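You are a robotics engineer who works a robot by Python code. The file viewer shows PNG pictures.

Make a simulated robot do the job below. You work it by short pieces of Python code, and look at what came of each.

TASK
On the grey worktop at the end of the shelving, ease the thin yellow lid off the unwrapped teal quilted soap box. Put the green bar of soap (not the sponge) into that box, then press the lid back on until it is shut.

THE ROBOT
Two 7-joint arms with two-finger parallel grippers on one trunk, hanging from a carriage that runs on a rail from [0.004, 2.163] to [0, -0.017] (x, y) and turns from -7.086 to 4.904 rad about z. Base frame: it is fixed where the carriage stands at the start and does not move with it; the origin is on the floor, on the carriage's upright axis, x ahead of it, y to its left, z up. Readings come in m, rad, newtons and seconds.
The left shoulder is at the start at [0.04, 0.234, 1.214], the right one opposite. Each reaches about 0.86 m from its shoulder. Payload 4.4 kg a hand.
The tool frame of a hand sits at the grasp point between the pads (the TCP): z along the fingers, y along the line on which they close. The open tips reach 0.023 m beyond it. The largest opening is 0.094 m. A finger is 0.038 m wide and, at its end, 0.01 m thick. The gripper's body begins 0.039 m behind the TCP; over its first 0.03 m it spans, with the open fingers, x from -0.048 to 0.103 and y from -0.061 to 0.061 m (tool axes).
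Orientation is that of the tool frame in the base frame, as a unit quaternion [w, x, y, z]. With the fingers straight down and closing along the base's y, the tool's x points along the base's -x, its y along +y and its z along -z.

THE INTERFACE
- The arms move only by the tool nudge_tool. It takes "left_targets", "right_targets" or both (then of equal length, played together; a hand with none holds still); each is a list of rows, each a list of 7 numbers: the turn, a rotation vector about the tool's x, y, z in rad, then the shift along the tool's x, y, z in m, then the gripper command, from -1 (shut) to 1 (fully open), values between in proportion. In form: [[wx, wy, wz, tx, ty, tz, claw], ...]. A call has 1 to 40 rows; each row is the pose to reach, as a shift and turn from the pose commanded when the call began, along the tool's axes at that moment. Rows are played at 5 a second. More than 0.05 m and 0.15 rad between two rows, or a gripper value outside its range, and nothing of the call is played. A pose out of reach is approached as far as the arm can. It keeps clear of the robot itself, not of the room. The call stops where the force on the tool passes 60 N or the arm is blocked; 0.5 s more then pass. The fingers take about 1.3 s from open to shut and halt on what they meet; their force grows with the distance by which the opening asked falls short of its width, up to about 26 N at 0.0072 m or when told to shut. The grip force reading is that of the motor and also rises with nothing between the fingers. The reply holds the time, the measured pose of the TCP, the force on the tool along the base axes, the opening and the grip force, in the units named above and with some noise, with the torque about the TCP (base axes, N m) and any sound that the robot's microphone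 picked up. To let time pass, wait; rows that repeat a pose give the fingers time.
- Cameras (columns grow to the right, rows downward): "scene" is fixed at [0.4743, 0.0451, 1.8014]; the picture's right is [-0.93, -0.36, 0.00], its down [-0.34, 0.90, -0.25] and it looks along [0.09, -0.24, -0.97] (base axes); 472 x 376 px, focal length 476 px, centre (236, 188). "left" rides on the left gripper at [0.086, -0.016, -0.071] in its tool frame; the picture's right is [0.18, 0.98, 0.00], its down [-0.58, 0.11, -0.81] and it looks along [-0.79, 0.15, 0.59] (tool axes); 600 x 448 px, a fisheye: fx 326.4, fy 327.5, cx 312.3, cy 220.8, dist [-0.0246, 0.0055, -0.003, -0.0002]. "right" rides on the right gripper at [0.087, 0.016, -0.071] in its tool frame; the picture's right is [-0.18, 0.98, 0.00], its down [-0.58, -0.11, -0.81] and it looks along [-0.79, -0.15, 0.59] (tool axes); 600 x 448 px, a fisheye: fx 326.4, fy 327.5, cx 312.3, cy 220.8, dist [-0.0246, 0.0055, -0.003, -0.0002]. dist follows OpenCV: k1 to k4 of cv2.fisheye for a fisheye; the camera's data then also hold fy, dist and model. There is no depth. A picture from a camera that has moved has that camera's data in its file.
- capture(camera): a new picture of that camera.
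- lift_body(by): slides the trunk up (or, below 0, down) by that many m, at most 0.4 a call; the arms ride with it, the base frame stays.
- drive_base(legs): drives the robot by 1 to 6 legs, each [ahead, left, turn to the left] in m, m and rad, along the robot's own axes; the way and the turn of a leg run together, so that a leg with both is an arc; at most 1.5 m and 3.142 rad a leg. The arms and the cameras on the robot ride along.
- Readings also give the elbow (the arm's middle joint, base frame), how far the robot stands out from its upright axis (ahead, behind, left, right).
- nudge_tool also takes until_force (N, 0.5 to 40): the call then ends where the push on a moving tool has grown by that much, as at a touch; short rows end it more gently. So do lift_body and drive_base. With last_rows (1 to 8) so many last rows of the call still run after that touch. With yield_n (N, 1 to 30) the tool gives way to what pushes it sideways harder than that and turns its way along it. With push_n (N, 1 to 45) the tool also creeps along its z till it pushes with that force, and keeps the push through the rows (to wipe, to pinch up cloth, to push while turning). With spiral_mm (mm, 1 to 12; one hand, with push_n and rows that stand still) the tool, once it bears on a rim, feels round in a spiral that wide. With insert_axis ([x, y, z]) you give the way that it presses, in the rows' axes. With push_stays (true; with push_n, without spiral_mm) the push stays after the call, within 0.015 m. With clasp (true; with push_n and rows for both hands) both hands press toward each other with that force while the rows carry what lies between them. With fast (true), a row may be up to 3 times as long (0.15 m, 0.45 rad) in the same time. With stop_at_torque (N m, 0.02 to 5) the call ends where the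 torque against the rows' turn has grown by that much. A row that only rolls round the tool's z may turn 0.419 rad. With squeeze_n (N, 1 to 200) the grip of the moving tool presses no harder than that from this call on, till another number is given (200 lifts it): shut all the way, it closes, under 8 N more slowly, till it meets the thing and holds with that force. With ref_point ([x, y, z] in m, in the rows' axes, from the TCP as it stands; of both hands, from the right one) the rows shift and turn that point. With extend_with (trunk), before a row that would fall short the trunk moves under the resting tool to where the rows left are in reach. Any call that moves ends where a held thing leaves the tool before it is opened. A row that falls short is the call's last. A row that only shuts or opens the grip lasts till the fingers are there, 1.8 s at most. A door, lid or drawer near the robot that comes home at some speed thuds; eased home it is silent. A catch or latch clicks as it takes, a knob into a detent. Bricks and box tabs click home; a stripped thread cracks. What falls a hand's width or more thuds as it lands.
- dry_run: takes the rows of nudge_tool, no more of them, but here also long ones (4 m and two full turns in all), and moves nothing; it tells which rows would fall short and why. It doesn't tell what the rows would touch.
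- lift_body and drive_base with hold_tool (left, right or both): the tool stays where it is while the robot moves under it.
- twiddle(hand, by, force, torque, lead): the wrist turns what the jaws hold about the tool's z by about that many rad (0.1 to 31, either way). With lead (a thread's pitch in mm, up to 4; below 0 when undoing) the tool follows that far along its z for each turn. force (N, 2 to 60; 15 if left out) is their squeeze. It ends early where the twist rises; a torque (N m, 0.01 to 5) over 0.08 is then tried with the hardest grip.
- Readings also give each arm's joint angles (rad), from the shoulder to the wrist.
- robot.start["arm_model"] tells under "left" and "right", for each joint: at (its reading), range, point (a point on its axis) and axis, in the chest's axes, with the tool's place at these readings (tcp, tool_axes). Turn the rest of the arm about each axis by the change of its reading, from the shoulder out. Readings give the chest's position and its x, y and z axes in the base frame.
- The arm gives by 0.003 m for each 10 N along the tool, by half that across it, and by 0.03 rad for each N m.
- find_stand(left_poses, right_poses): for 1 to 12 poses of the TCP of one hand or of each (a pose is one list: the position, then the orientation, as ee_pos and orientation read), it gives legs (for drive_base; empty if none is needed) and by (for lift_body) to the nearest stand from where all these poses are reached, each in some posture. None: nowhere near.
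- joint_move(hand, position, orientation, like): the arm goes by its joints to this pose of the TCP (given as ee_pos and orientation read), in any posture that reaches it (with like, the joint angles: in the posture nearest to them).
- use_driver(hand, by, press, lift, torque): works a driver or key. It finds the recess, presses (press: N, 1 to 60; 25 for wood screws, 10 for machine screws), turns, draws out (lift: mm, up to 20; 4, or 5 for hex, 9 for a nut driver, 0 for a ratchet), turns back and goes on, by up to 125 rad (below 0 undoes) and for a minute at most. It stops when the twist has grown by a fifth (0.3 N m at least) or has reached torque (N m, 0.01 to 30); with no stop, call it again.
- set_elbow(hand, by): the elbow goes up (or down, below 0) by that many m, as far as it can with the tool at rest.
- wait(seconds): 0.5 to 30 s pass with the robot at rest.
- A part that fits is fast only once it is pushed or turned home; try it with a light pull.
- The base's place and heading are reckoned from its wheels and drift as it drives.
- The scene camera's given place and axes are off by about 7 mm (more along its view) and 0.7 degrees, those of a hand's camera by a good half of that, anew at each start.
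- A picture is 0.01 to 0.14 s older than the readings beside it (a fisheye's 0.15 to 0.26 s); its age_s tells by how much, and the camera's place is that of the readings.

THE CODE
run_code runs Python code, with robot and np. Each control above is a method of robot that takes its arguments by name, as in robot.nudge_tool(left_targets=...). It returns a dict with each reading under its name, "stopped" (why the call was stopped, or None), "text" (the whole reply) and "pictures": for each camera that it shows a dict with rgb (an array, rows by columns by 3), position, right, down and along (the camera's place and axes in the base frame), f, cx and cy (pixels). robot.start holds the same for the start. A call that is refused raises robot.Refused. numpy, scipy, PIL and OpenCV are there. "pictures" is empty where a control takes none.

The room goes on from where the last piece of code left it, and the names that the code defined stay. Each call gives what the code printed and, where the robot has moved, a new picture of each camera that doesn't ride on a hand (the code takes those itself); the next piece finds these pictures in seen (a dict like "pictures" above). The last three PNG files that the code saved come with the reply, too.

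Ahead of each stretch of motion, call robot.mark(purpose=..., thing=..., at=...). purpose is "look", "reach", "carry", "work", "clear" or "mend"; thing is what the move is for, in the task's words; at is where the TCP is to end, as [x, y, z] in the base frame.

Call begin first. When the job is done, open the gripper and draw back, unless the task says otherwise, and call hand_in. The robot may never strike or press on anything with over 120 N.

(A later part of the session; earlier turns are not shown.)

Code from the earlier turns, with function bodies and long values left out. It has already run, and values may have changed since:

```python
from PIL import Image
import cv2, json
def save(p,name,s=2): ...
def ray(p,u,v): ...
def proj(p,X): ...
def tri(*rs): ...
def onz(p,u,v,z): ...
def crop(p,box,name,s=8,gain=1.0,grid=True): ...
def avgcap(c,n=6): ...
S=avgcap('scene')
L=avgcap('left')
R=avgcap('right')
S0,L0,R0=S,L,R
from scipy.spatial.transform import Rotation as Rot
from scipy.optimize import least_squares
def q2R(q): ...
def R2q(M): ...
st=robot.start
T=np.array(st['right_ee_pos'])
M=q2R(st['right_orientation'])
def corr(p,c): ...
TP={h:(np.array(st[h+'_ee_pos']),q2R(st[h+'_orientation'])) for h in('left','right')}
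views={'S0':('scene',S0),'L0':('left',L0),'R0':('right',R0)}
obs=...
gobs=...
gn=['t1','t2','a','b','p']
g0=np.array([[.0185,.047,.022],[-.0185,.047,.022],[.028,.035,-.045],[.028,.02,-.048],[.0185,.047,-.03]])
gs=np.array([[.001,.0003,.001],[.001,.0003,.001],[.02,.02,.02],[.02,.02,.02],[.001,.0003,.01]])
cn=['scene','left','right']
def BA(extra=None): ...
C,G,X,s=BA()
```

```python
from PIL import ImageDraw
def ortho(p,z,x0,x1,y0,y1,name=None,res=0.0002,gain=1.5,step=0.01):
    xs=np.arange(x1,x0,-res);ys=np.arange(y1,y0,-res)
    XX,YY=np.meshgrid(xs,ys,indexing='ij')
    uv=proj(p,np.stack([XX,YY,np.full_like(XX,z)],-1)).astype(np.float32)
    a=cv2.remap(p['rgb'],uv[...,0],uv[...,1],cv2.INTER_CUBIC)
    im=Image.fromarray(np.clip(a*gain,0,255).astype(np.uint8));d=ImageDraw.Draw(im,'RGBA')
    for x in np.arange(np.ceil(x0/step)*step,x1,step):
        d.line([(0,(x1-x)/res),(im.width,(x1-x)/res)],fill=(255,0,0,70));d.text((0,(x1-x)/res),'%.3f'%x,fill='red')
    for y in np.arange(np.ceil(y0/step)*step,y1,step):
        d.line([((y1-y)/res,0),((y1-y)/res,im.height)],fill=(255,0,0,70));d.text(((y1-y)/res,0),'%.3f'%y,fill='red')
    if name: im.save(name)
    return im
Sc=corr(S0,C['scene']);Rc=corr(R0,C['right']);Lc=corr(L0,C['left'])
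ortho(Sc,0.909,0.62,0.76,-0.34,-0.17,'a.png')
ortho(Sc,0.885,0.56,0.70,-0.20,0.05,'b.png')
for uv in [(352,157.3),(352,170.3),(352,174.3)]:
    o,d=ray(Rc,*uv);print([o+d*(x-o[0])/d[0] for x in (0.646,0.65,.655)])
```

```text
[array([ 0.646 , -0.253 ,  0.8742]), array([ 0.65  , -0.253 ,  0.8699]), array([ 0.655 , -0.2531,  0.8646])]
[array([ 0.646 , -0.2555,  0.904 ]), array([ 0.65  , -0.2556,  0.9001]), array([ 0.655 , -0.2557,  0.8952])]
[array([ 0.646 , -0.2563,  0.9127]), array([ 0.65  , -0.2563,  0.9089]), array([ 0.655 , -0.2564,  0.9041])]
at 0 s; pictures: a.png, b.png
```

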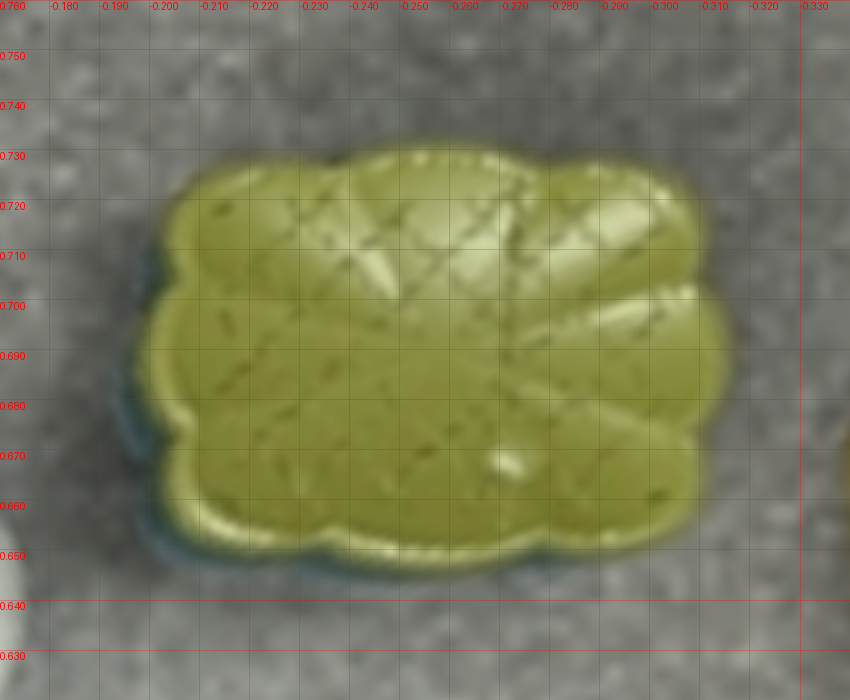

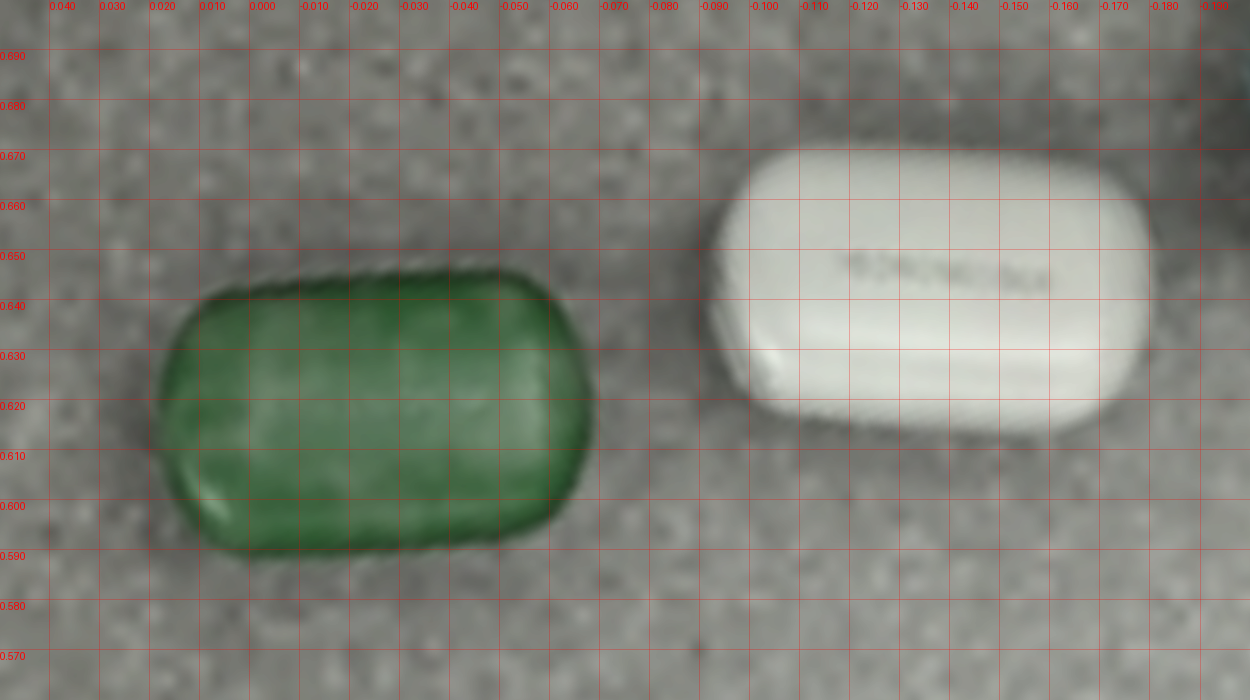

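```python
print('shelf',tri(ray(Rc,553,154),ray(Lc,340,80)),tri(ray(Rc,500,54),ray(Lc,327,0)))
print('handle',tri(ray(Rc,313,73),ray(Sc,269,153)),tri(ray(Rc,428,60),ray(Sc,235,238)))
def Rz(a): return Rot.from_euler('z',a,degrees=True).as_matrix()
def Rx(a): return Rot.from_euler('x',a,degrees=True).as_matrix()
def Ry(a): return Rot.from_euler('y',a,degrees=True).as_matrix()
DOWN=np.diag([-1.,1,-1])
HOR=np.array([[0,0,1.],[0,-1,0],[1,0,0]])
def pose(p,M): return [float(v) for v in list(p)+R2q(M)]
rp=[pose([.689,-.257,.92],Rz(-90)@DOWN),pose([.615,-.27,.92],Rz(-180)@DOWN),pose([.6,-.42,1.03],Rz(-180)@DOWN)]
lp=[pose([.58,-.27,.882],HOR),pose([.5,-.27,.882],HOR),pose([.617,-.026,.895],Rz(-85)@DOWN),pose([.615,-.27,.93],Rz(-180)@DOWN)]
print(robot.find_stand(left_poses=lp,right_poses=rp)['text'])
print(robot.find_stand(left_poses=[lp[2],pose([.689,-.257,.93],Rz(-90)@DOWN)],right_poses=rp[:1])['text'])
print(robot.find_stand(left_poses=[lp[2],pose([.689,-.23,.93],Rx(-50)@Rz(90)@DOWN)],right_poses=rp[:1])['text'])
```

```text
shelf (array([0.6966, 0.1691, 0.8543]), [np.float64(0.0032497713510786165), np.float64(0.003249771351078311)]) (array([0.6576, 0.1703, 0.5342]), [np.float64(0.018418419483523865), np.float64(0.01841841948352387)])
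handle (array([ 0.5391, -0.2973,  0.7632]), [np.float64(0.0005962423319361316), np.float64(0.000596242331936111)]) (array([ 0.5428, -0.0933,  0.7515]), [np.float64(0.001066535373669426), np.float64(0.001066535373669426)])
legs: None
by: None
legs: None
by: None
legs: None
by: None
at 0 s; pictures: scene
```

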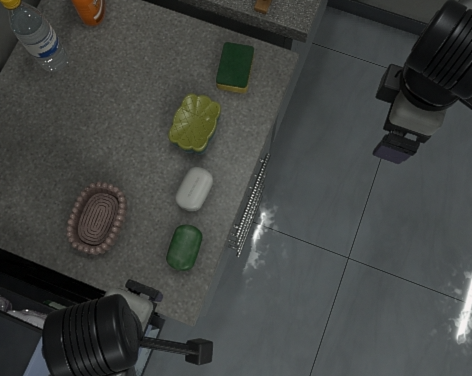

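```python
AM=robot.start['arm_model']
def fk(h,q,chest=(0,0,1.2142),head=0,full=False):
    m=AM[h];M=np.eye(3);t=np.zeros(3);pts=[]
    for i in range(7):
        a=np.array(m['axis'][i]);a/=np.linalg.norm(a);p=np.array(m['point'][i])
        pts.append(M@p+t)
        Ri=cv2.Rodrigues(a*(q[i]-m['at'][i]))[0]
        t=M@(p-Ri@p)+t;M=M@Ri
    H=Rz(head) if head else np.eye(3)
    T=H@(M@m['tcp']+t)+chest; A=H@M@np.array(m['tool_axes']).T
    if full: return T,A,np.array([H@p+chest for p in pts])
    return T,A
def ik(h,T,A,chest,head=0,q0=None,n=1):
    m=AM[h];lo,hi=np.array(m['range']).T;out=[]
    rng=np.random.default_rng(0)
    for k in range(n):
        s=np.clip(q0 if (q0 is not None and k==0) else (m['at'] if k==0 else rng.uniform(lo,hi)),lo+.011,hi-.011)
        def f(q):
            t,a=fk(h,q,chest,head)
            return np.r_[t-T,.2*cv2.Rodrigues(a@A.T)[0].ravel(),0.001*(q-s)]
        r=least_squares(f,s,bounds=(lo+.01,hi-.01),max_nfev=60)
        out.append((np.linalg.norm(r.fun[:6]),r.x))
    return out
import time
t0=time.time()
for cz in (1.214,1.1,1.0):
    print('chest',cz)
    for h,ps in(('right',rp),('left',lp)):
        q=None
        for p in ps:
            o=ik(h,np.array(p[:3]),q2R(p[3:]),np.array([0,0,cz]),q0=q,n=4)
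            e,q=min(o,key=lambda a:round(a[0],3))
            print(h,np.round(p[:3],3),round(o[0][0],3),round(e,3),q.round(2),fk(h,q,np.array([0,0,cz]),full=True)[2][3].round(2))
print(time.time()-t0)
for p in lp: print(robot.find_stand(left_poses=[p])['text'])
for p in rp: print(robot.find_stand(right_poses=[p])['text'])
```

```text
chest 1.214
right [ 0.689 -0.257  0.92 ] 0.0 0.0 [ 1.27  0.42 -1.32  0.86 -1.86  1.49 -1.16] [ 0.38 -0.36  1.12]
right [ 0.615 -0.27   0.92 ] 0.0 0.0 [ 1.1   0.63 -1.13  1.33 -1.97  1.61  0.6 ] [ 0.33 -0.43  1.08]
right [ 0.6  -0.42  1.03] 0.0 0.0 [ 1.22  0.88 -1.04  1.33 -1.85  1.76  0.36] [ 0.29 -0.51  1.14]
left [ 0.58  -0.27   0.882] 0.037 0.037 [ 0.86 -0.39 -1.57  0.79  2.4   1.17  1.83] [0.29 0.06 1.  ]
left [ 0.5   -0.27   0.882] 0.019 0.019 [ 0.74 -0.39 -1.57  0.95  2.3   1.36  1.74] [0.26 0.06 0.97]
left [ 0.617 -0.026  0.895] 0.03 0.0 [ 1.7  -0.19 -2.56  0.94 -0.73  0.92  2.42] [0.41 0.15 1.24]
left [ 0.615 -0.27   0.93 ] 0.072 0.072 [ 1.35 -0.39 -1.57  0.62 -1.78  1.24  1.03] [0.37 0.06 1.14]
chest 1.1
right [ 0.689 -0.257  0.92 ] 0.0 0.0 [ 1.42  0.47 -1.28  0.96 -1.81  1.67 -1.1 ] [ 0.39 -0.38  1.06]
right [ 0.615 -0.27   0.92 ] 0.0 0.0 [ 1.28  0.66 -1.13  1.4  -1.85  1.78  0.66] [ 0.34 -0.44  1.02]
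right [ 0.6  -0.42  1.03] 0.0 0.0 [ 1.44  0.86 -1.06  1.29 -1.78  1.94  0.37] [ 0.3  -0.5   1.08]
left [ 0.58  -0.27   0.882] 0.017 0.016 [ 1.05 -0.39 -1.57  0.97 -0.53 -1.34 -1.47] [0.33 0.06 0.93]
left [ 0.5   -0.27   0.882] 0.006 0.006 [ 0.94 -0.39 -1.57  1.17 -0.63 -1.55 -1.57] [0.31 0.06 0.9 ]
left [ 0.617 -0.026  0.895] 0.0 0.0 [ 1.08 -0.13 -0.67  1.07  0.58 -2.   -0.76] [0.38 0.17 0.95]
left [ 0.615 -0.27   0.93 ] 0.065 0.065 [ 1.55 -0.39 -1.57  0.65  1.53 -1.36 -2.1 ] [0.37 0.06 1.09]
chest 1.0
right [ 0.689 -0.257  0.92 ] 0.0 0.0 [ 1.57  0.45 -1.27  0.93 -1.75  1.81 -1.11] [ 0.39 -0.37  1.01]
right [ 0.615 -0.27   0.92 ] 0.0 0.0 [ 1.47  0.66 -1.16  1.37 -1.72  1.9   0.68] [ 0.35 -0.44  0.98]
right [ 0.6  -0.42  1.03] 0.0 0.0 [ 1.75  0.83 -1.29  1.16 -1.62  2.    0.34] [ 0.31 -0.49  1.06]
left [ 0.58  -0.27   0.882] 0.149 0.009 [ 1.27 -0.39 -1.57  1.09 -0.3  -1.46 -1.54] [0.36 0.06 0.9 ]
left [ 0.5   -0.27   0.882] 0.005 0.005 [ 1.19 -0.39 -1.57  1.32 -0.38 -1.68 -1.62] [0.35 0.06 0.88]
left [ 0.617 -0.026  0.895] 0.0 0.0 [ 1.35 -0.04 -0.93  1.06  1.02 -2.   -0.58] [0.41 0.2  0.94]
left [ 0.615 -0.27   0.93 ] 0.068 0.068 [ 1.73 -0.39 -1.57  0.63  1.69 -1.44 -2.11] [0.37 0.06 1.05]
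2.187530755996704
legs: [[0.0, 0.0, -0.524]]
by: -0.2
legs: [[0.0, 0.0, -0.262]]
by: -0.2
legs: [[0.0, 0.0, -0.524]]
by: 0.0
legs: [[0.0, 0.0, -1.047]]
by: 0.0
legs: [[0.0, 0.0, 0.524]]
by: 0.0
legs: [[0.0, 0.0, 0.262]]
by: 0.0
legs: [[0.0, 0.0, 0.262]]
by: 0.0
at 0 s; pictures: scene
```

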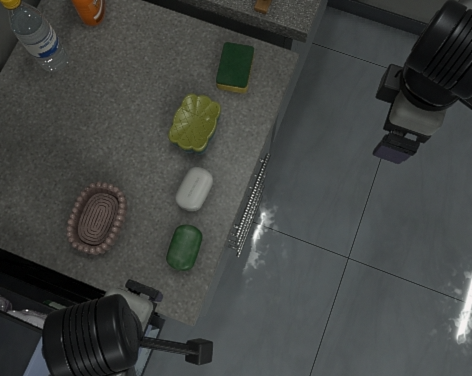

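```python
from scipy.spatial.transform import Slerp
last=dict(robot.start)
cmd={h:(np.array(st[h+'_ee_pos']),DOWN.copy(),1.0) for h in('left','right')}
def gw(w): return float(np.clip(w/0.094*2-1,-1,1))
def path(h,wps,step=0.03,astep=0.12,n=None,ease=True,smooth=0):
    T0,M0,g0=cmd[h]
    Ps=[T0]+[np.array(w[0],float) for w in wps];Ms=[M0]+[w[1] for w in wps];Gs=[g0]+[w[2] for w in wps]
    d=[max(np.linalg.norm(Ps[i+1]-Ps[i])/step,Rot.from_matrix(Ms[i].T@Ms[i+1]).magnitude()/astep,1e-3) for i in range(len(wps))]
    s=np.r_[0,np.cumsum(d)]
    if n is None: n=int(min(40,max(1,np.ceil(s[-1]*(1.25 if ease else 1)))))
    if ease and n>3:
        v=np.minimum(1,np.minimum(np.arange(n)+1,n-np.arange(n))/(0.2*n+1));u=np.cumsum(v)/v.sum()
    else: u=np.arange(1,n+1)/n
    u=np.clip(u*s[-1],0,s[-1]);sl=Slerp(s,Rot.from_matrix(Ms))
    pp=np.stack([np.interp(u,s,[p[k] for p in Ps]) for k in range(3)],1)
    for k in range(smooth):
        q=np.vstack([T0,pp]);pp[:-1]=(q[:-2]+2*q[1:-1]+q[2:])/4
    return [(pp[i],sl(u[i]).as_matrix(),float(np.interp(u[i],s,Gs))) for i in range(n)]
def rows(h,pl):
    T0,M0,_=cmd[h]
    return [[float(v) for v in list(Rot.from_matrix(M0.T@M).as_rotvec())+list(M0.T@(p-T0))+[g]] for p,M,g in pl]
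def show(r,hs=('left','right')):
    print('t',r.get('time_s'),'stopped',r.get('stopped'),'chest',r.get('chest position'),r.get('robot x, y, heading'))
    for h in hs:
        print(h,*[(k,r.get(h+'_'+k)) for k in('ee_pos','orientation','force','torque','gripper_width','grip_force','joint angles','elbow')])
    for l in r['text'].split('\n'):
        if not l.startswith(('left_','right_','time_s','trunk','robot x','stands','chest')): print('>',l)
def go(left=None,right=None,dry=False,**kw):
    global last
    a={}
    if left: a['left_targets']=rows('left',left)
    if right: a['right_targets']=rows('right',right)
    if dry: print(robot.dry_run(**a)['text']); return
    r=robot.nudge_tool(**a,**kw);last=r
    for h,pl in(('left',left),('right',right)):
        if pl:
            T=np.array(r[h+'_ee_pos']);M=q2R(r[h+'_orientation'])
            print(h,'err',T-pl[-1][0],Rot.from_matrix(M@pl[-1][1].T).as_rotvec())
            cmd[h]=pl[-1] if not r['stopped'] and 'push_n' not in kw else (T,M,pl[-1][2])
    show(r,[h for h,pl in(('left',left),('right',right)) if pl]);return r
MR=Rz(-90)@DOWN
pl=path('right',[([.66,-.257,1.05],MR,1),([.689,-.257,.99],MR,1)],smooth=3)
go(right=pl,dry=True)
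go(right=path('right',[([.689,-.257,.99],MR,1),([.689,-.257,.92],MR,1),([.689,-.257,.96],MR,1),([.615,-.27,.93],Rz(-180)@DOWN,1)]),dry=True)
for hd in(-15,-22,-28):
  for cz in (1.214,1.12):
    print(hd,cz)
    for h,ps in(('right',rp[1:]),('left',[lp[1],lp[0],lp[2],pose([.615,-.27,.93],DOWN),pose([.615,-.27,.93],Ry(-25)@DOWN)])):
        q=None
        for p in ps:
            e,q=ik(h,np.array(p[:3]),q2R(p[3:]),np.array([0,0,cz]),hd,q0=None)[0]
            print(h,np.round(p[:3],3),round(e,3),q.round(2))
```

```text
every row is in reach
right hand would fall short: row 38 (row 38: joint 7 at its end (1 is at the shoulder); short by 0.0 m and 2.583 rad; another posture of the arm reaches the last pose; with extend_with the robot looks for a place from which the rows are in reach)
-15 1.214
right [ 0.615 -0.27   0.92 ] 0.0 [ 1.21  0.21 -1.22  0.95 -2.01  1.58  0.41]
right [ 0.6  -0.42  1.03] 0.0 [ 1.38  0.45 -1.2   0.97 -1.88  1.7   0.21]
left [ 0.5   -0.27   0.882] 0.0 [ 1.28 -0.39 -2.37  1.07  0.23 -1.74 -0.84]
left [ 0.58  -0.27   0.882] 0.0 [ 1.25 -0.39 -2.41  0.8   0.23 -1.49 -0.86]
left [ 0.617 -0.026  0.895] 0.0 [ 1.14  0.42 -1.3   1.32  1.18 -1.55 -0.37]
left [ 0.615 -0.27   0.93 ] 0.013 [ 1.37 -0.39 -1.5   0.2   1.38 -1.38  0.86]
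left [ 0.615 -0.27   0.93 ] 0.0 [ 1.25 -0.21 -1.37  0.75  0.75 -1.37  1.26]
-15 1.12
right [ 0.615 -0.27   0.92 ] 0.0 [ 1.34  0.24 -1.2   1.04 -1.93  1.72  0.47]
right [ 0.6  -0.42  1.03] 0.0 [ 1.53  0.44 -1.2   0.94 -1.81  1.83  0.21]
left [ 0.5   -0.27   0.882] 0.0 [ 1.57 -0.39 -2.35  1.32  0.46 -1.8  -0.8 ]
left [ 0.58  -0.27   0.882] 0.0 [ 1.57 -0.38 -2.44  1.11  0.47 -1.56 -0.81]
left [ 0.617 -0.026  0.895] 0.0 [ 1.25  0.44 -1.22  1.41  1.25 -1.72 -0.33]
left [ 0.615 -0.27   0.93 ] 0.005 [ 1.51 -0.39 -1.47  0.22  1.44 -1.53  0.87]
left [ 0.615 -0.27   0.93 ] 0.0 [ 1.37 -0.18 -1.31  0.87  0.81 -1.53  1.25]
-22 1.214
right [ 0.615 -0.27   0.92 ] 0.0 [ 1.28 -0.01 -1.32  0.7  -1.94  1.5   0.3 ]
right [ 0.6  -0.42  1.03] 0.0 [ 1.45  0.22 -1.29  0.72 -1.85  1.65  0.09]
left [ 0.5   -0.27   0.882] 0.0 [ 1.41 -0.38 -2.56  1.19  0.52 -1.77 -0.64]
left [ 0.58  -0.27   0.882] 0.0 [ 1.36 -0.3  -2.52  0.98  0.41 -1.58 -0.73]
left [ 0.617 -0.026  0.895] 0.0 [ 1.1   0.6  -1.26  1.46  1.19 -1.55 -0.3 ]
left [ 0.615 -0.27   0.93 ] 0.0 [ 1.28 -0.14 -1.2   0.54  1.07 -1.53  1.02]
left [ 0.615 -0.27   0.93 ] 0.0 [ 1.21 -0.01 -1.32  0.98  0.71 -1.47  1.35]
-22 1.12
right [ 0.615 -0.27   0.92 ] 0.0 [ 1.4   0.04 -1.28  0.81 -1.89  1.65  0.36]
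right [ 0.6  -0.42  1.03] 0.0 [ 1.59  0.2  -1.29  0.68 -1.79  1.76  0.08]
left [ 0.5   -0.27   0.882] 0.0 [ 1.67 -0.35 -2.47  1.43  0.64 -1.81 -0.64]
left [ 0.58  -0.27   0.882] 0.0 [ 1.62 -0.26 -2.47  1.25  0.52 -1.64 -0.74]
left [ 0.617 -0.026  0.895] 0.0 [ 1.2   0.62 -1.18  1.54  1.26 -1.73 -0.26]
left [ 0.615 -0.27   0.93 ] 0.0 [ 1.39 -0.1  -1.15  0.68  1.11 -1.69  1.09]
left [ 0.615 -0.27   0.93 ] 0.0 [ 1.34  0.01 -1.27  1.07  0.79 -1.62  1.34]
-28 1.214
right [ 0.615 -0.27   0.92 ] 0.001 [ 1.35 -0.32 -1.45  0.2  -1.8   1.4   0.04]
right [ 0.6  -0.42  1.03] 0.0 [ 1.52 -0.09 -1.4   0.26 -1.76  1.56 -0.14]
left [ 0.5   -0.27   0.882] 0.0 [ 1.44 -0.28 -2.56  1.29  0.56 -1.84 -0.58]
left [ 0.58  -0.27   0.882] 0.0 [ 1.41 -0.19 -2.54  1.11  0.45 -1.66 -0.67]
left [ 0.617 -0.026  0.895] 0.0 [ 1.05  0.75 -1.23  1.57  1.2  -1.54 -0.24]
left [ 0.615 -0.27   0.93 ] 0.0 [ 1.22  0.07 -1.15  0.82  1.05 -1.6   1.16]
left [ 0.615 -0.27   0.93 ] 0.0 [ 1.18  0.15 -1.28  1.14  0.69 -1.53  1.41]
-28 1.12
right [ 0.615 -0.27   0.92 ] 0.0 [ 1.46 -0.18 -1.37  0.53 -1.82  1.59  0.21]
right [ 0.6  -0.42  1.03] 0.002 [ 1.66 -0.12 -1.43  0.19 -1.69  1.68 -0.18]
left [ 0.5   -0.27   0.882] 0.0 [ 1.69 -0.25 -2.48  1.52  0.67 -1.87 -0.59]
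left [ 0.58  -0.27   0.882] 0.0 [ 1.65 -0.15 -2.49  1.36  0.55 -1.7  -0.68]
left [ 0.617 -0.026  0.895] 0.0 [ 1.15  0.77 -1.13  1.65  1.29 -1.73 -0.2 ]
left [ 0.615 -0.27   0.93 ] 0.0 [ 1.34  0.09 -1.11  0.91  1.11 -1.75  1.21]
left [ 0.615 -0.27   0.93 ] 0.0 [ 1.3   0.17 -1.23  1.22  0.78 -1.68  1.4 ]
at 0 s; pictures: scene
```

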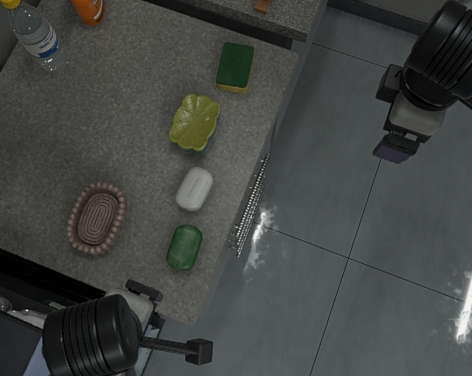

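```python
robot.mark(purpose='reach',thing='thin yellow lid',at=[.689,-.257,.923])
pl=path('right',[([.64,-.245,1.04],MR,1),([.686,-.247,.972],MR,1)],smooth=3)
r=go(right=pl)
def snap(h,n=6):
    rs=[robot.capture(camera=h) for i in range(n)]
    ps=[r['pictures'][h] for r in rs]
    p=dict(ps[-1]); p['rgb']=np.mean([q['rgb'].astype(float) for q in ps[1:]],0).round().astype(np.uint8)
    for k in ['position','right','down','along']: p[k]=np.mean([q[k] for q in ps[1:]],0)
    return p
R1=snap('right');save(R1,'a.png')
print(robot.capture(camera='right').keys())
ortho(corr(R1,C['right']),0.909,0.62,0.76,-0.34,-0.17,'b.png',gain=1.2)
```

```text
right err [-0.0015  0.      0.0007] [-0.0014  0.0042 -0.0028]
t 4.5 stopped None chest [-0.0, 0.0009, 1.2151] [-0.0012, -0.0009, -0.001]
right ('ee_pos', [0.6845, -0.247, 0.9727]) ('orientation', [-0.001, 0.708, 0.706, -0.002]) ('force', [0.1, 0.1, -0.5]) ('torque', [0.01, -0.02, 0.0]) ('gripper_width', 0.0938) ('grip_force', 0.1) ('joint angles', [1.412, 0.463, -1.491, 0.958, -1.691, 1.499, -1.075]) ('elbow', [0.3877, -0.3749, 1.1643])
> right joints allow a turn about the tool's z of: [4.014, -1.92]
dict_keys(['stopped', 'text', 'taken', 'pictures'])
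at 4 s; pictures: scene, a.png, b.png
```

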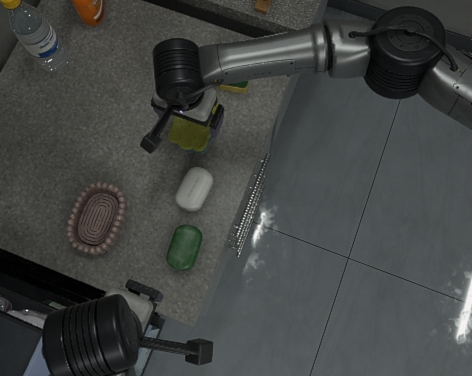

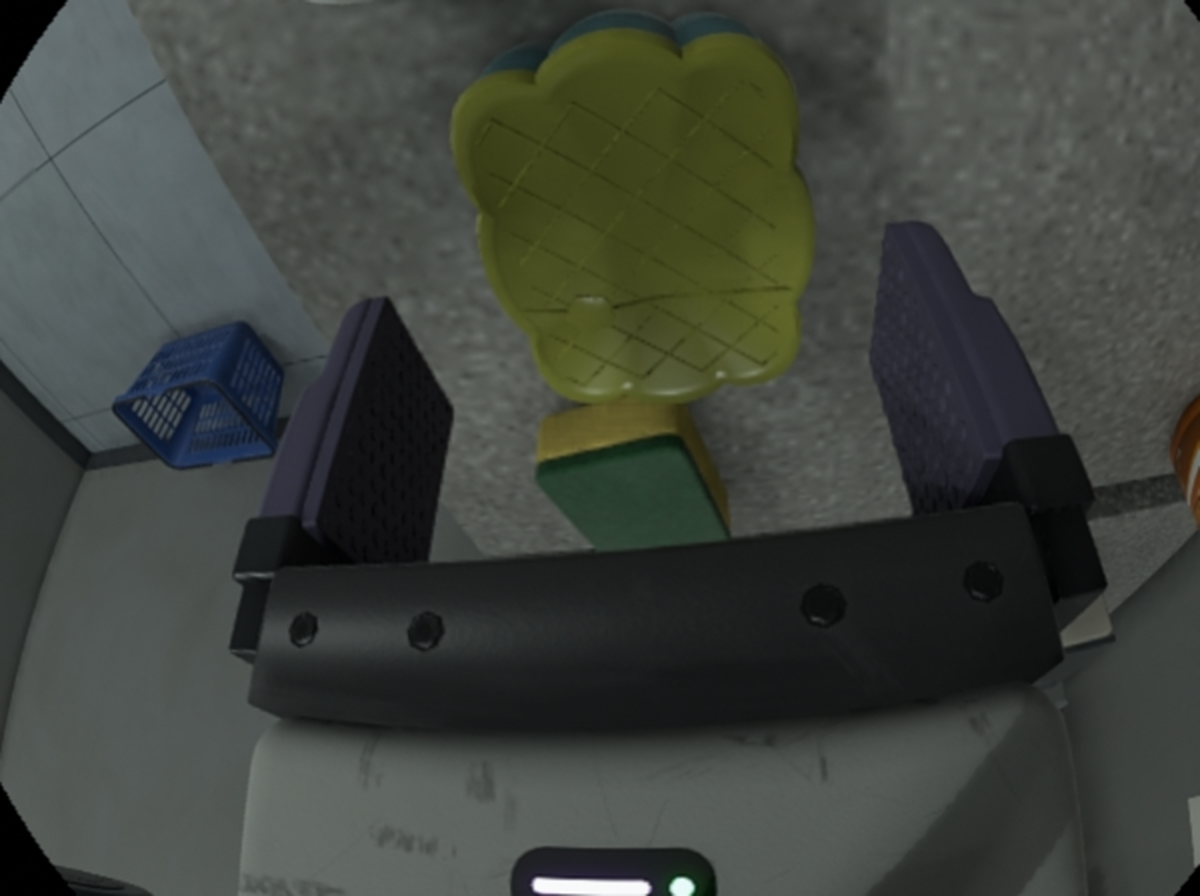

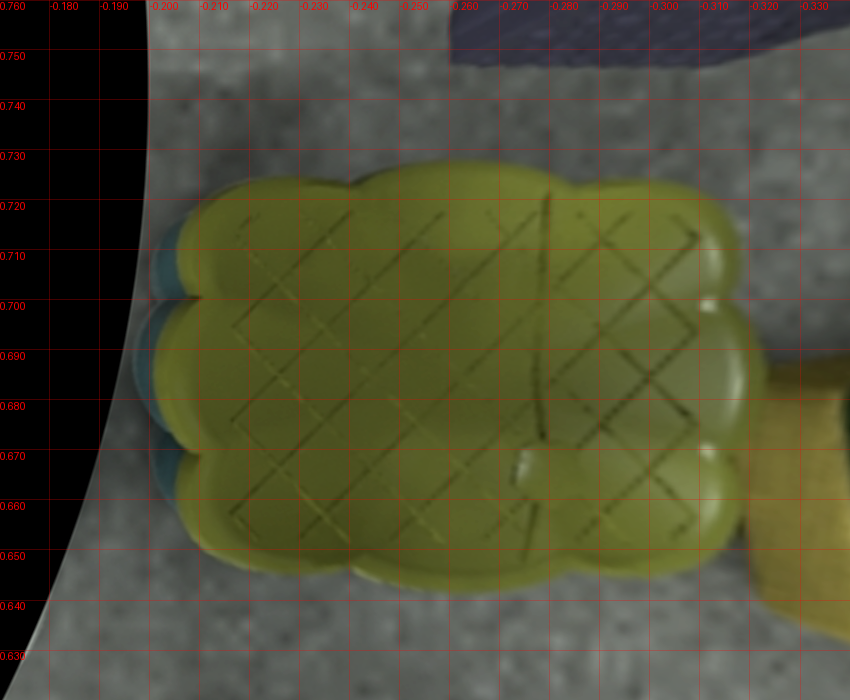

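```python
crop(R1,(215,0,425,215),'a.png',6,2.0)
crop(R0,(305,145,400,215),'b.png',12,1.4)
crop(L0,(0,40,80,120),'c.png',12,1.4)
```

```text
at 4 s; pictures: a.png, b.png, c.png
```

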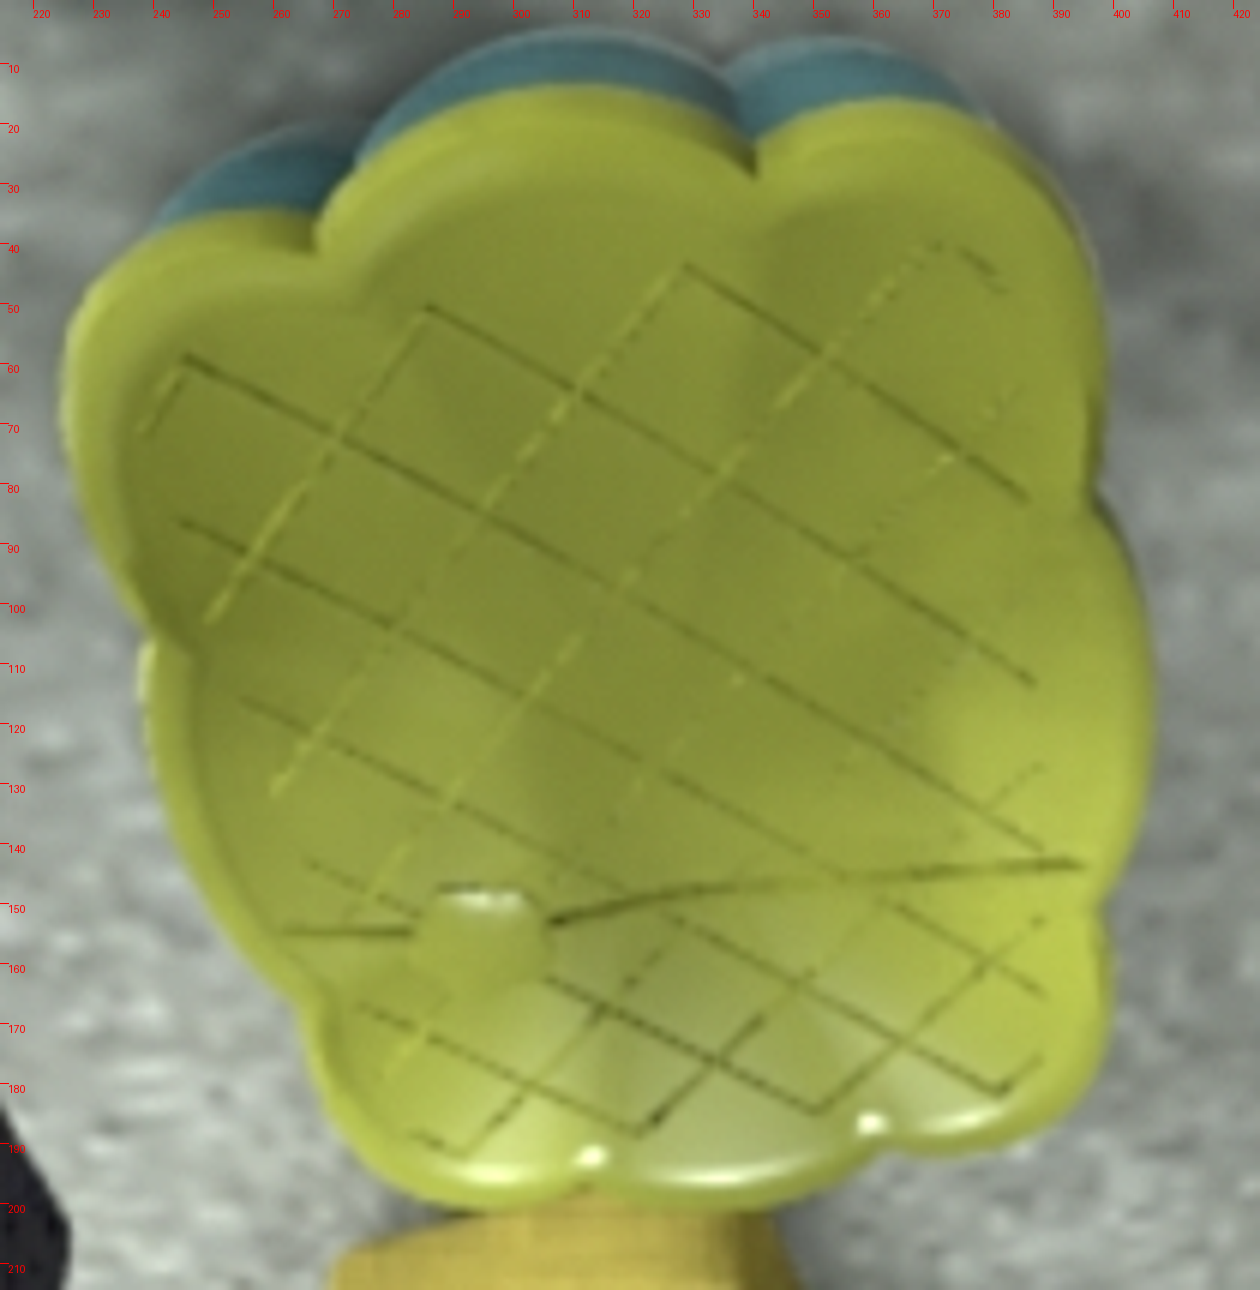

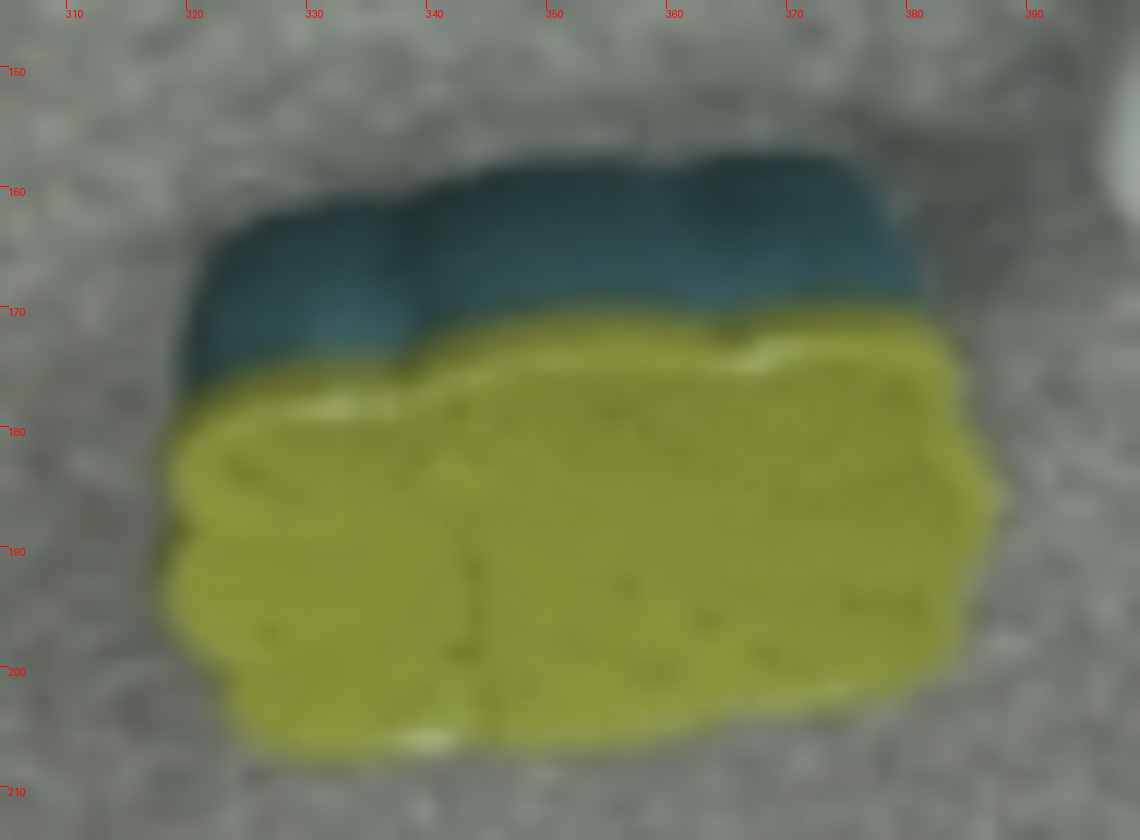

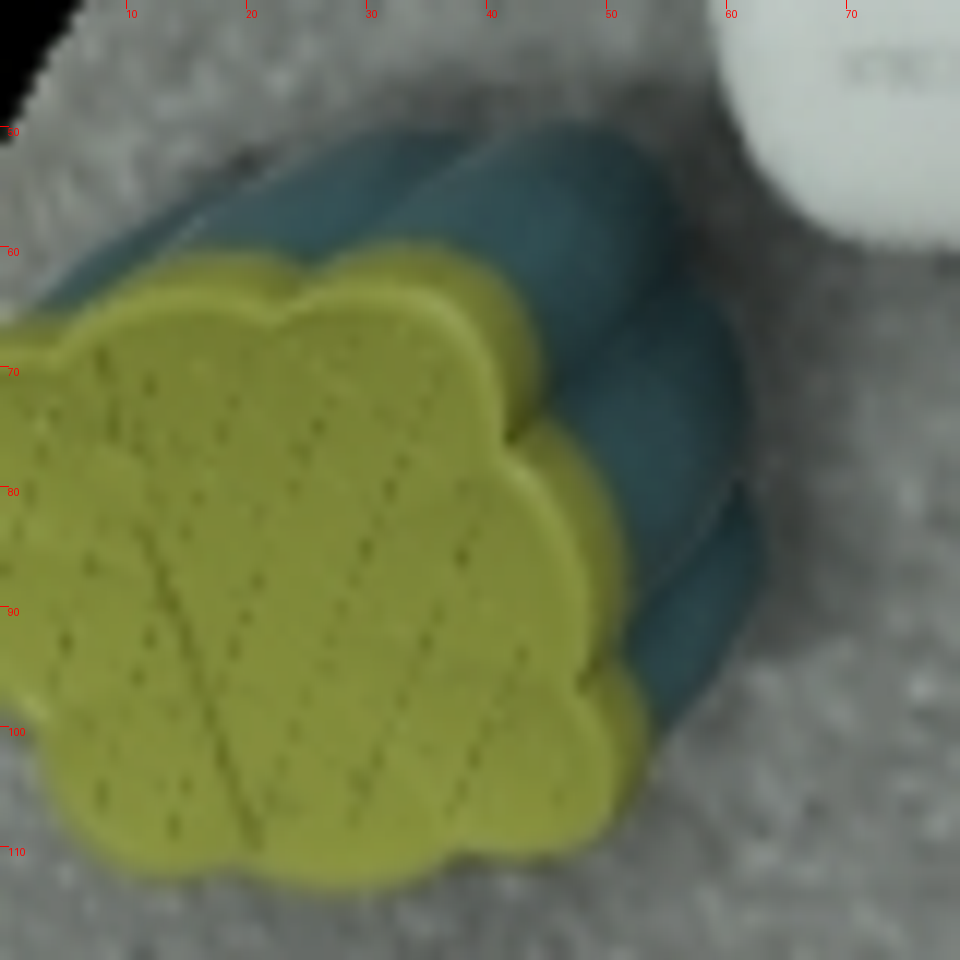

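```python
views['R1']=('right',R1)
obs['e1'].update({'R1':(267,41),'L0':(42,76)});obs['e2'].update({'R1':(340,29),'L0':(48,96.5)})
obs['s2']['R1']=(268,235);obs['s3']['R1']=(340,221)
obs['f1'].update({'R1':(398,151),'L0':(19,111.5),'R0':(342,207.3)})
obs['n1'].update({'R1':(264,166),'L0':(4,68.5)});obs['n2'].update({'R1':(240.5,105)})
obs['f2']={'R1':(396,84),'L0':(37,110.5),'S0':(172.5,124),'R0':(366,204)}
obs['e3']={'R1':(312,197),'S0':(211,101),'R0':(320,188.5)}
obs['e4']={'R1':(362,191),'S0':(197.5,95),'R0':(323.5,200.5),'L0':(3,100)}
obs['k1']={'R1':(394.5,143.5),'L0':(21,110),'R0':(345,206)}
obs['k2']={'R1':(261,155),'L0':(7.7,68),'R0':(343,177.5)}
obs['k3']={'R1':(306,153),'L0':(11,83),'R0':(343,187.5)}
C,G,X,s=BA(lambda X:[(X['c1'][2]-X['c2'][2])/.001,(X['e1'][2]+X['e2'][2]-X['e3'][2]-X['e4'][2])/.002])
print(C);print(G);[print(k,v) for k,v in X.items()];print(s.fun.round(1))
print(np.mean([X[k] for k in['e1','e2','e3','e4','n1','n2','f1','f2']],0))
Sc=corr(S0,C['scene']);Rc=corr(R0,C['right']);Lc=corr(L0,C['left'])
zz=np.mean([X[k][2] for k in['e1','e2','e3','e4','n1','n2','f1','f2']])
ortho(corr(R1,C['right']),zz,0.62,0.76,-0.34,-0.17,'b.png',gain=1.6)
for uv in [(354,157.5),(354,170.3),(354,174)]:
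    o,d=ray(Rc,*uv);print([o+d*(x-o[0])/d[0] for x in (0.643,0.645,.65)])
for uv in [(62,77),(51.8,86),(48.3,89)]:
    o,d=ray(Lc,*uv);print([o+d*(y-o[1])/d[1] for y in (-0.2,-0.202,-.207)])
```

```text
{'scene': array([-0.0019,  0.0011,  0.0248, -0.0097, -0.0064,  0.0044]), 'left': array([ 0.    ,  0.    , -0.0089,  0.0033, -0.0109,  0.0019]), 'right': array([-0.0019, -0.0016,  0.0003, -0.002 , -0.0021,  0.002 ])}
[[ 0.0188  0.0471  0.0219]
 [-0.0176  0.0471  0.022 ]
 [ 0.0263  0.0386 -0.0476]
 [ 0.0264  0.0212 -0.0477]
 [ 0.0186  0.047  -0.0282]]
n1 [ 0.6478 -0.2786  0.9134]
n2 [ 0.6482 -0.2369  0.9122]
e1 [ 0.6696 -0.2078  0.912 ]
e2 [ 0.7003 -0.2078  0.9131]
f1 [ 0.7222 -0.2807  0.9132]
c1 [ 0.5468 -0.4981  0.8639]
c2 [0.5482 0.0991 0.864 ]
w1 [ 0.638  -0.1599  0.8977]
w2 [ 0.6427 -0.1186  0.8967]
s1 [ 0.6378 -0.4612  0.8925]
s2 [ 0.6207 -0.3689  0.8966]
s3 [ 0.6811 -0.3589  0.8981]
s4 [ 0.6967 -0.4488  0.8984]
k [ 0.5478 -0.5515  0.8609]
cap [ 1.0233 -0.2965  1.0764]
f2 [ 0.722  -0.2383  0.9132]
e3 [ 0.669  -0.3109  0.9127]
e4 [ 0.7    -0.3113  0.9123]
k1 [ 0.7205 -0.2757  0.9125]
k2 [ 0.6485 -0.2707  0.913 ]
k3 [ 0.6727 -0.2742  0.913 ]
[-0.1  0.9 -0.7  0.7 -0.1  0.1  0.4 -0.2  0.8 -0.3 -0.4  0.1 -0.8  0.6
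 -0.1 -0.6  0.5  0.2 -0.1  0.1  0.1 -0.  -0.2 -0.6 -0.5 -0.4  0.  -0.2
 -0.3 -0.8  0.7 -0.8  0.   0.1 -0.2 -0.1  0.5 -0.4  0.4  0.1 -0.6 -0.6
  0.5 -0.7  0.4  0.1 -0.2  0.5  0.3 -0.   0.  -0.   0.   0.  -0.4  1.5
 -1.1  0.5 -0.2  0.2 -1.1  1.6 -0.5 -0.6  0.2 -0.6 -0.1  1.  -0.3 -0.5
 -0.1  0.4 -0.3  0.2 -0.3  0.6 -0.5  0.2 -0.5  0.2 -0.6 -0.2  0.1  0.3
  0.3 -0.5  0.  -0.2  0.8 -0.2  0.1 -0.1  0.8 -0.7  0.6  0.  -0.1 -0.1
 -0.5  0.3 -0.3 -0.3 -0.6  0.3  0.1  0.1 -0.2  0.1  0.4 -0.7  0.2  0.3
  0.3 -0.1  0.6 -0.5  0.   0.1  0.3 -0.1  0.1 -0.  -0.   0.   0.1  0.4
  0.4 -0.6  1.  -0.3 -0.4 -0.3 -0.   0.1 -0.   0.2 -0.3 -0.1 -0.1  0.7
  0.1 -0.4  0.5  0.5  0.   0.5  0.5  0.1  0.1 -0.6 -0.2 -0.1 -0.1 -0.2
 -0.  -0.1 -0.3  0.6 -0.1  0.3  0.2 -0.8  0.3  0.4 -0.1  0.9  0.5 -0.
 -0.1  0.2 -0.1 -0.1  0.1  0.   0.1  0.1  0.2 -0.4  0.2  3.1 -1.2 -0.8
  0.5  0.   0.  -2.2  0.7 -2.2  0.4 -0.6 -0.5  0.1 -0.4 -0.4  0.4 -0.1
  0.1]
[ 0.6849 -0.259   0.9128]
[array([ 0.643 , -0.2503,  0.8772]), array([ 0.645 , -0.2503,  0.875 ]), array([ 0.65  , -0.2503,  0.8697])]
[array([ 0.643 , -0.2529,  0.9064]), array([ 0.645 , -0.2529,  0.9044]), array([ 0.65  , -0.2529,  0.8995])]
[array([ 0.643 , -0.2536,  0.9144]), array([ 0.645 , -0.2536,  0.9125]), array([ 0.65  , -0.2537,  0.9076])]
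[array([ 0.6909, -0.2   ,  0.8822]), array([ 0.6921, -0.202 ,  0.88  ]), array([ 0.6952, -0.207 ,  0.8746])]
[array([ 0.6889, -0.2   ,  0.907 ]), array([ 0.6901, -0.202 ,  0.905 ]), array([ 0.6932, -0.207 ,  0.9   ])]
[array([ 0.688 , -0.2   ,  0.9152]), array([ 0.6893, -0.202 ,  0.9132]), array([ 0.6923, -0.207 ,  0.9083])]
at 4 s; pictures: b.png
```

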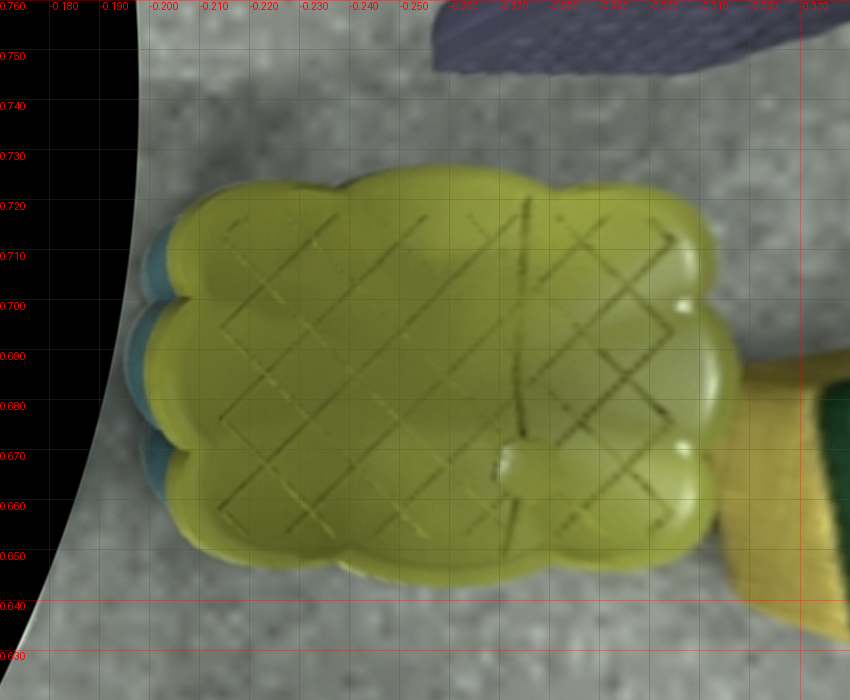

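```python
pl=path('right',[([.6862,-.259,.950],MR,1),([.6862,-.259,.9265],MR,1)],step=.009,smooth=1)
r=go(right=pl)
R2=snap('right');crop(R2,(100,0,560,300),'a.png',3,2.0)
L1=snap('left');crop(L1,(0,30,110,150),'b.png',9,1.6)
ortho(corr(R2,C['right']),zz,0.62,0.76,-0.34,-0.17,'c.png',gain=1.6)
```

```text
right err [-0.0011 -0.0011  0.0009] [-0.0014  0.0014 -0.0028]
t 6.4 stopped None chest [0.0001, 0.0009, 1.2151] [-0.0012, -0.0009, -0.001]
right ('ee_pos', [0.6851, -0.2601, 0.9274]) ('orientation', [0.0, 0.708, 0.706, -0.001]) ('force', [-0.1, -0.3, -0.4]) ('torque', [-0.04, -0.02, -0.01]) ('gripper_width', 0.0938) ('grip_force', 0.1) ('joint angles', [1.349, 0.452, -1.501, 0.894, -1.709, 1.428, -1.124]) ('elbow', [0.3809, -0.3696, 1.1415])
> right joints allow a turn about the tool's z of: [4.189, -1.745]
at 6 s; pictures: scene, a.png, b.png, c.png
```

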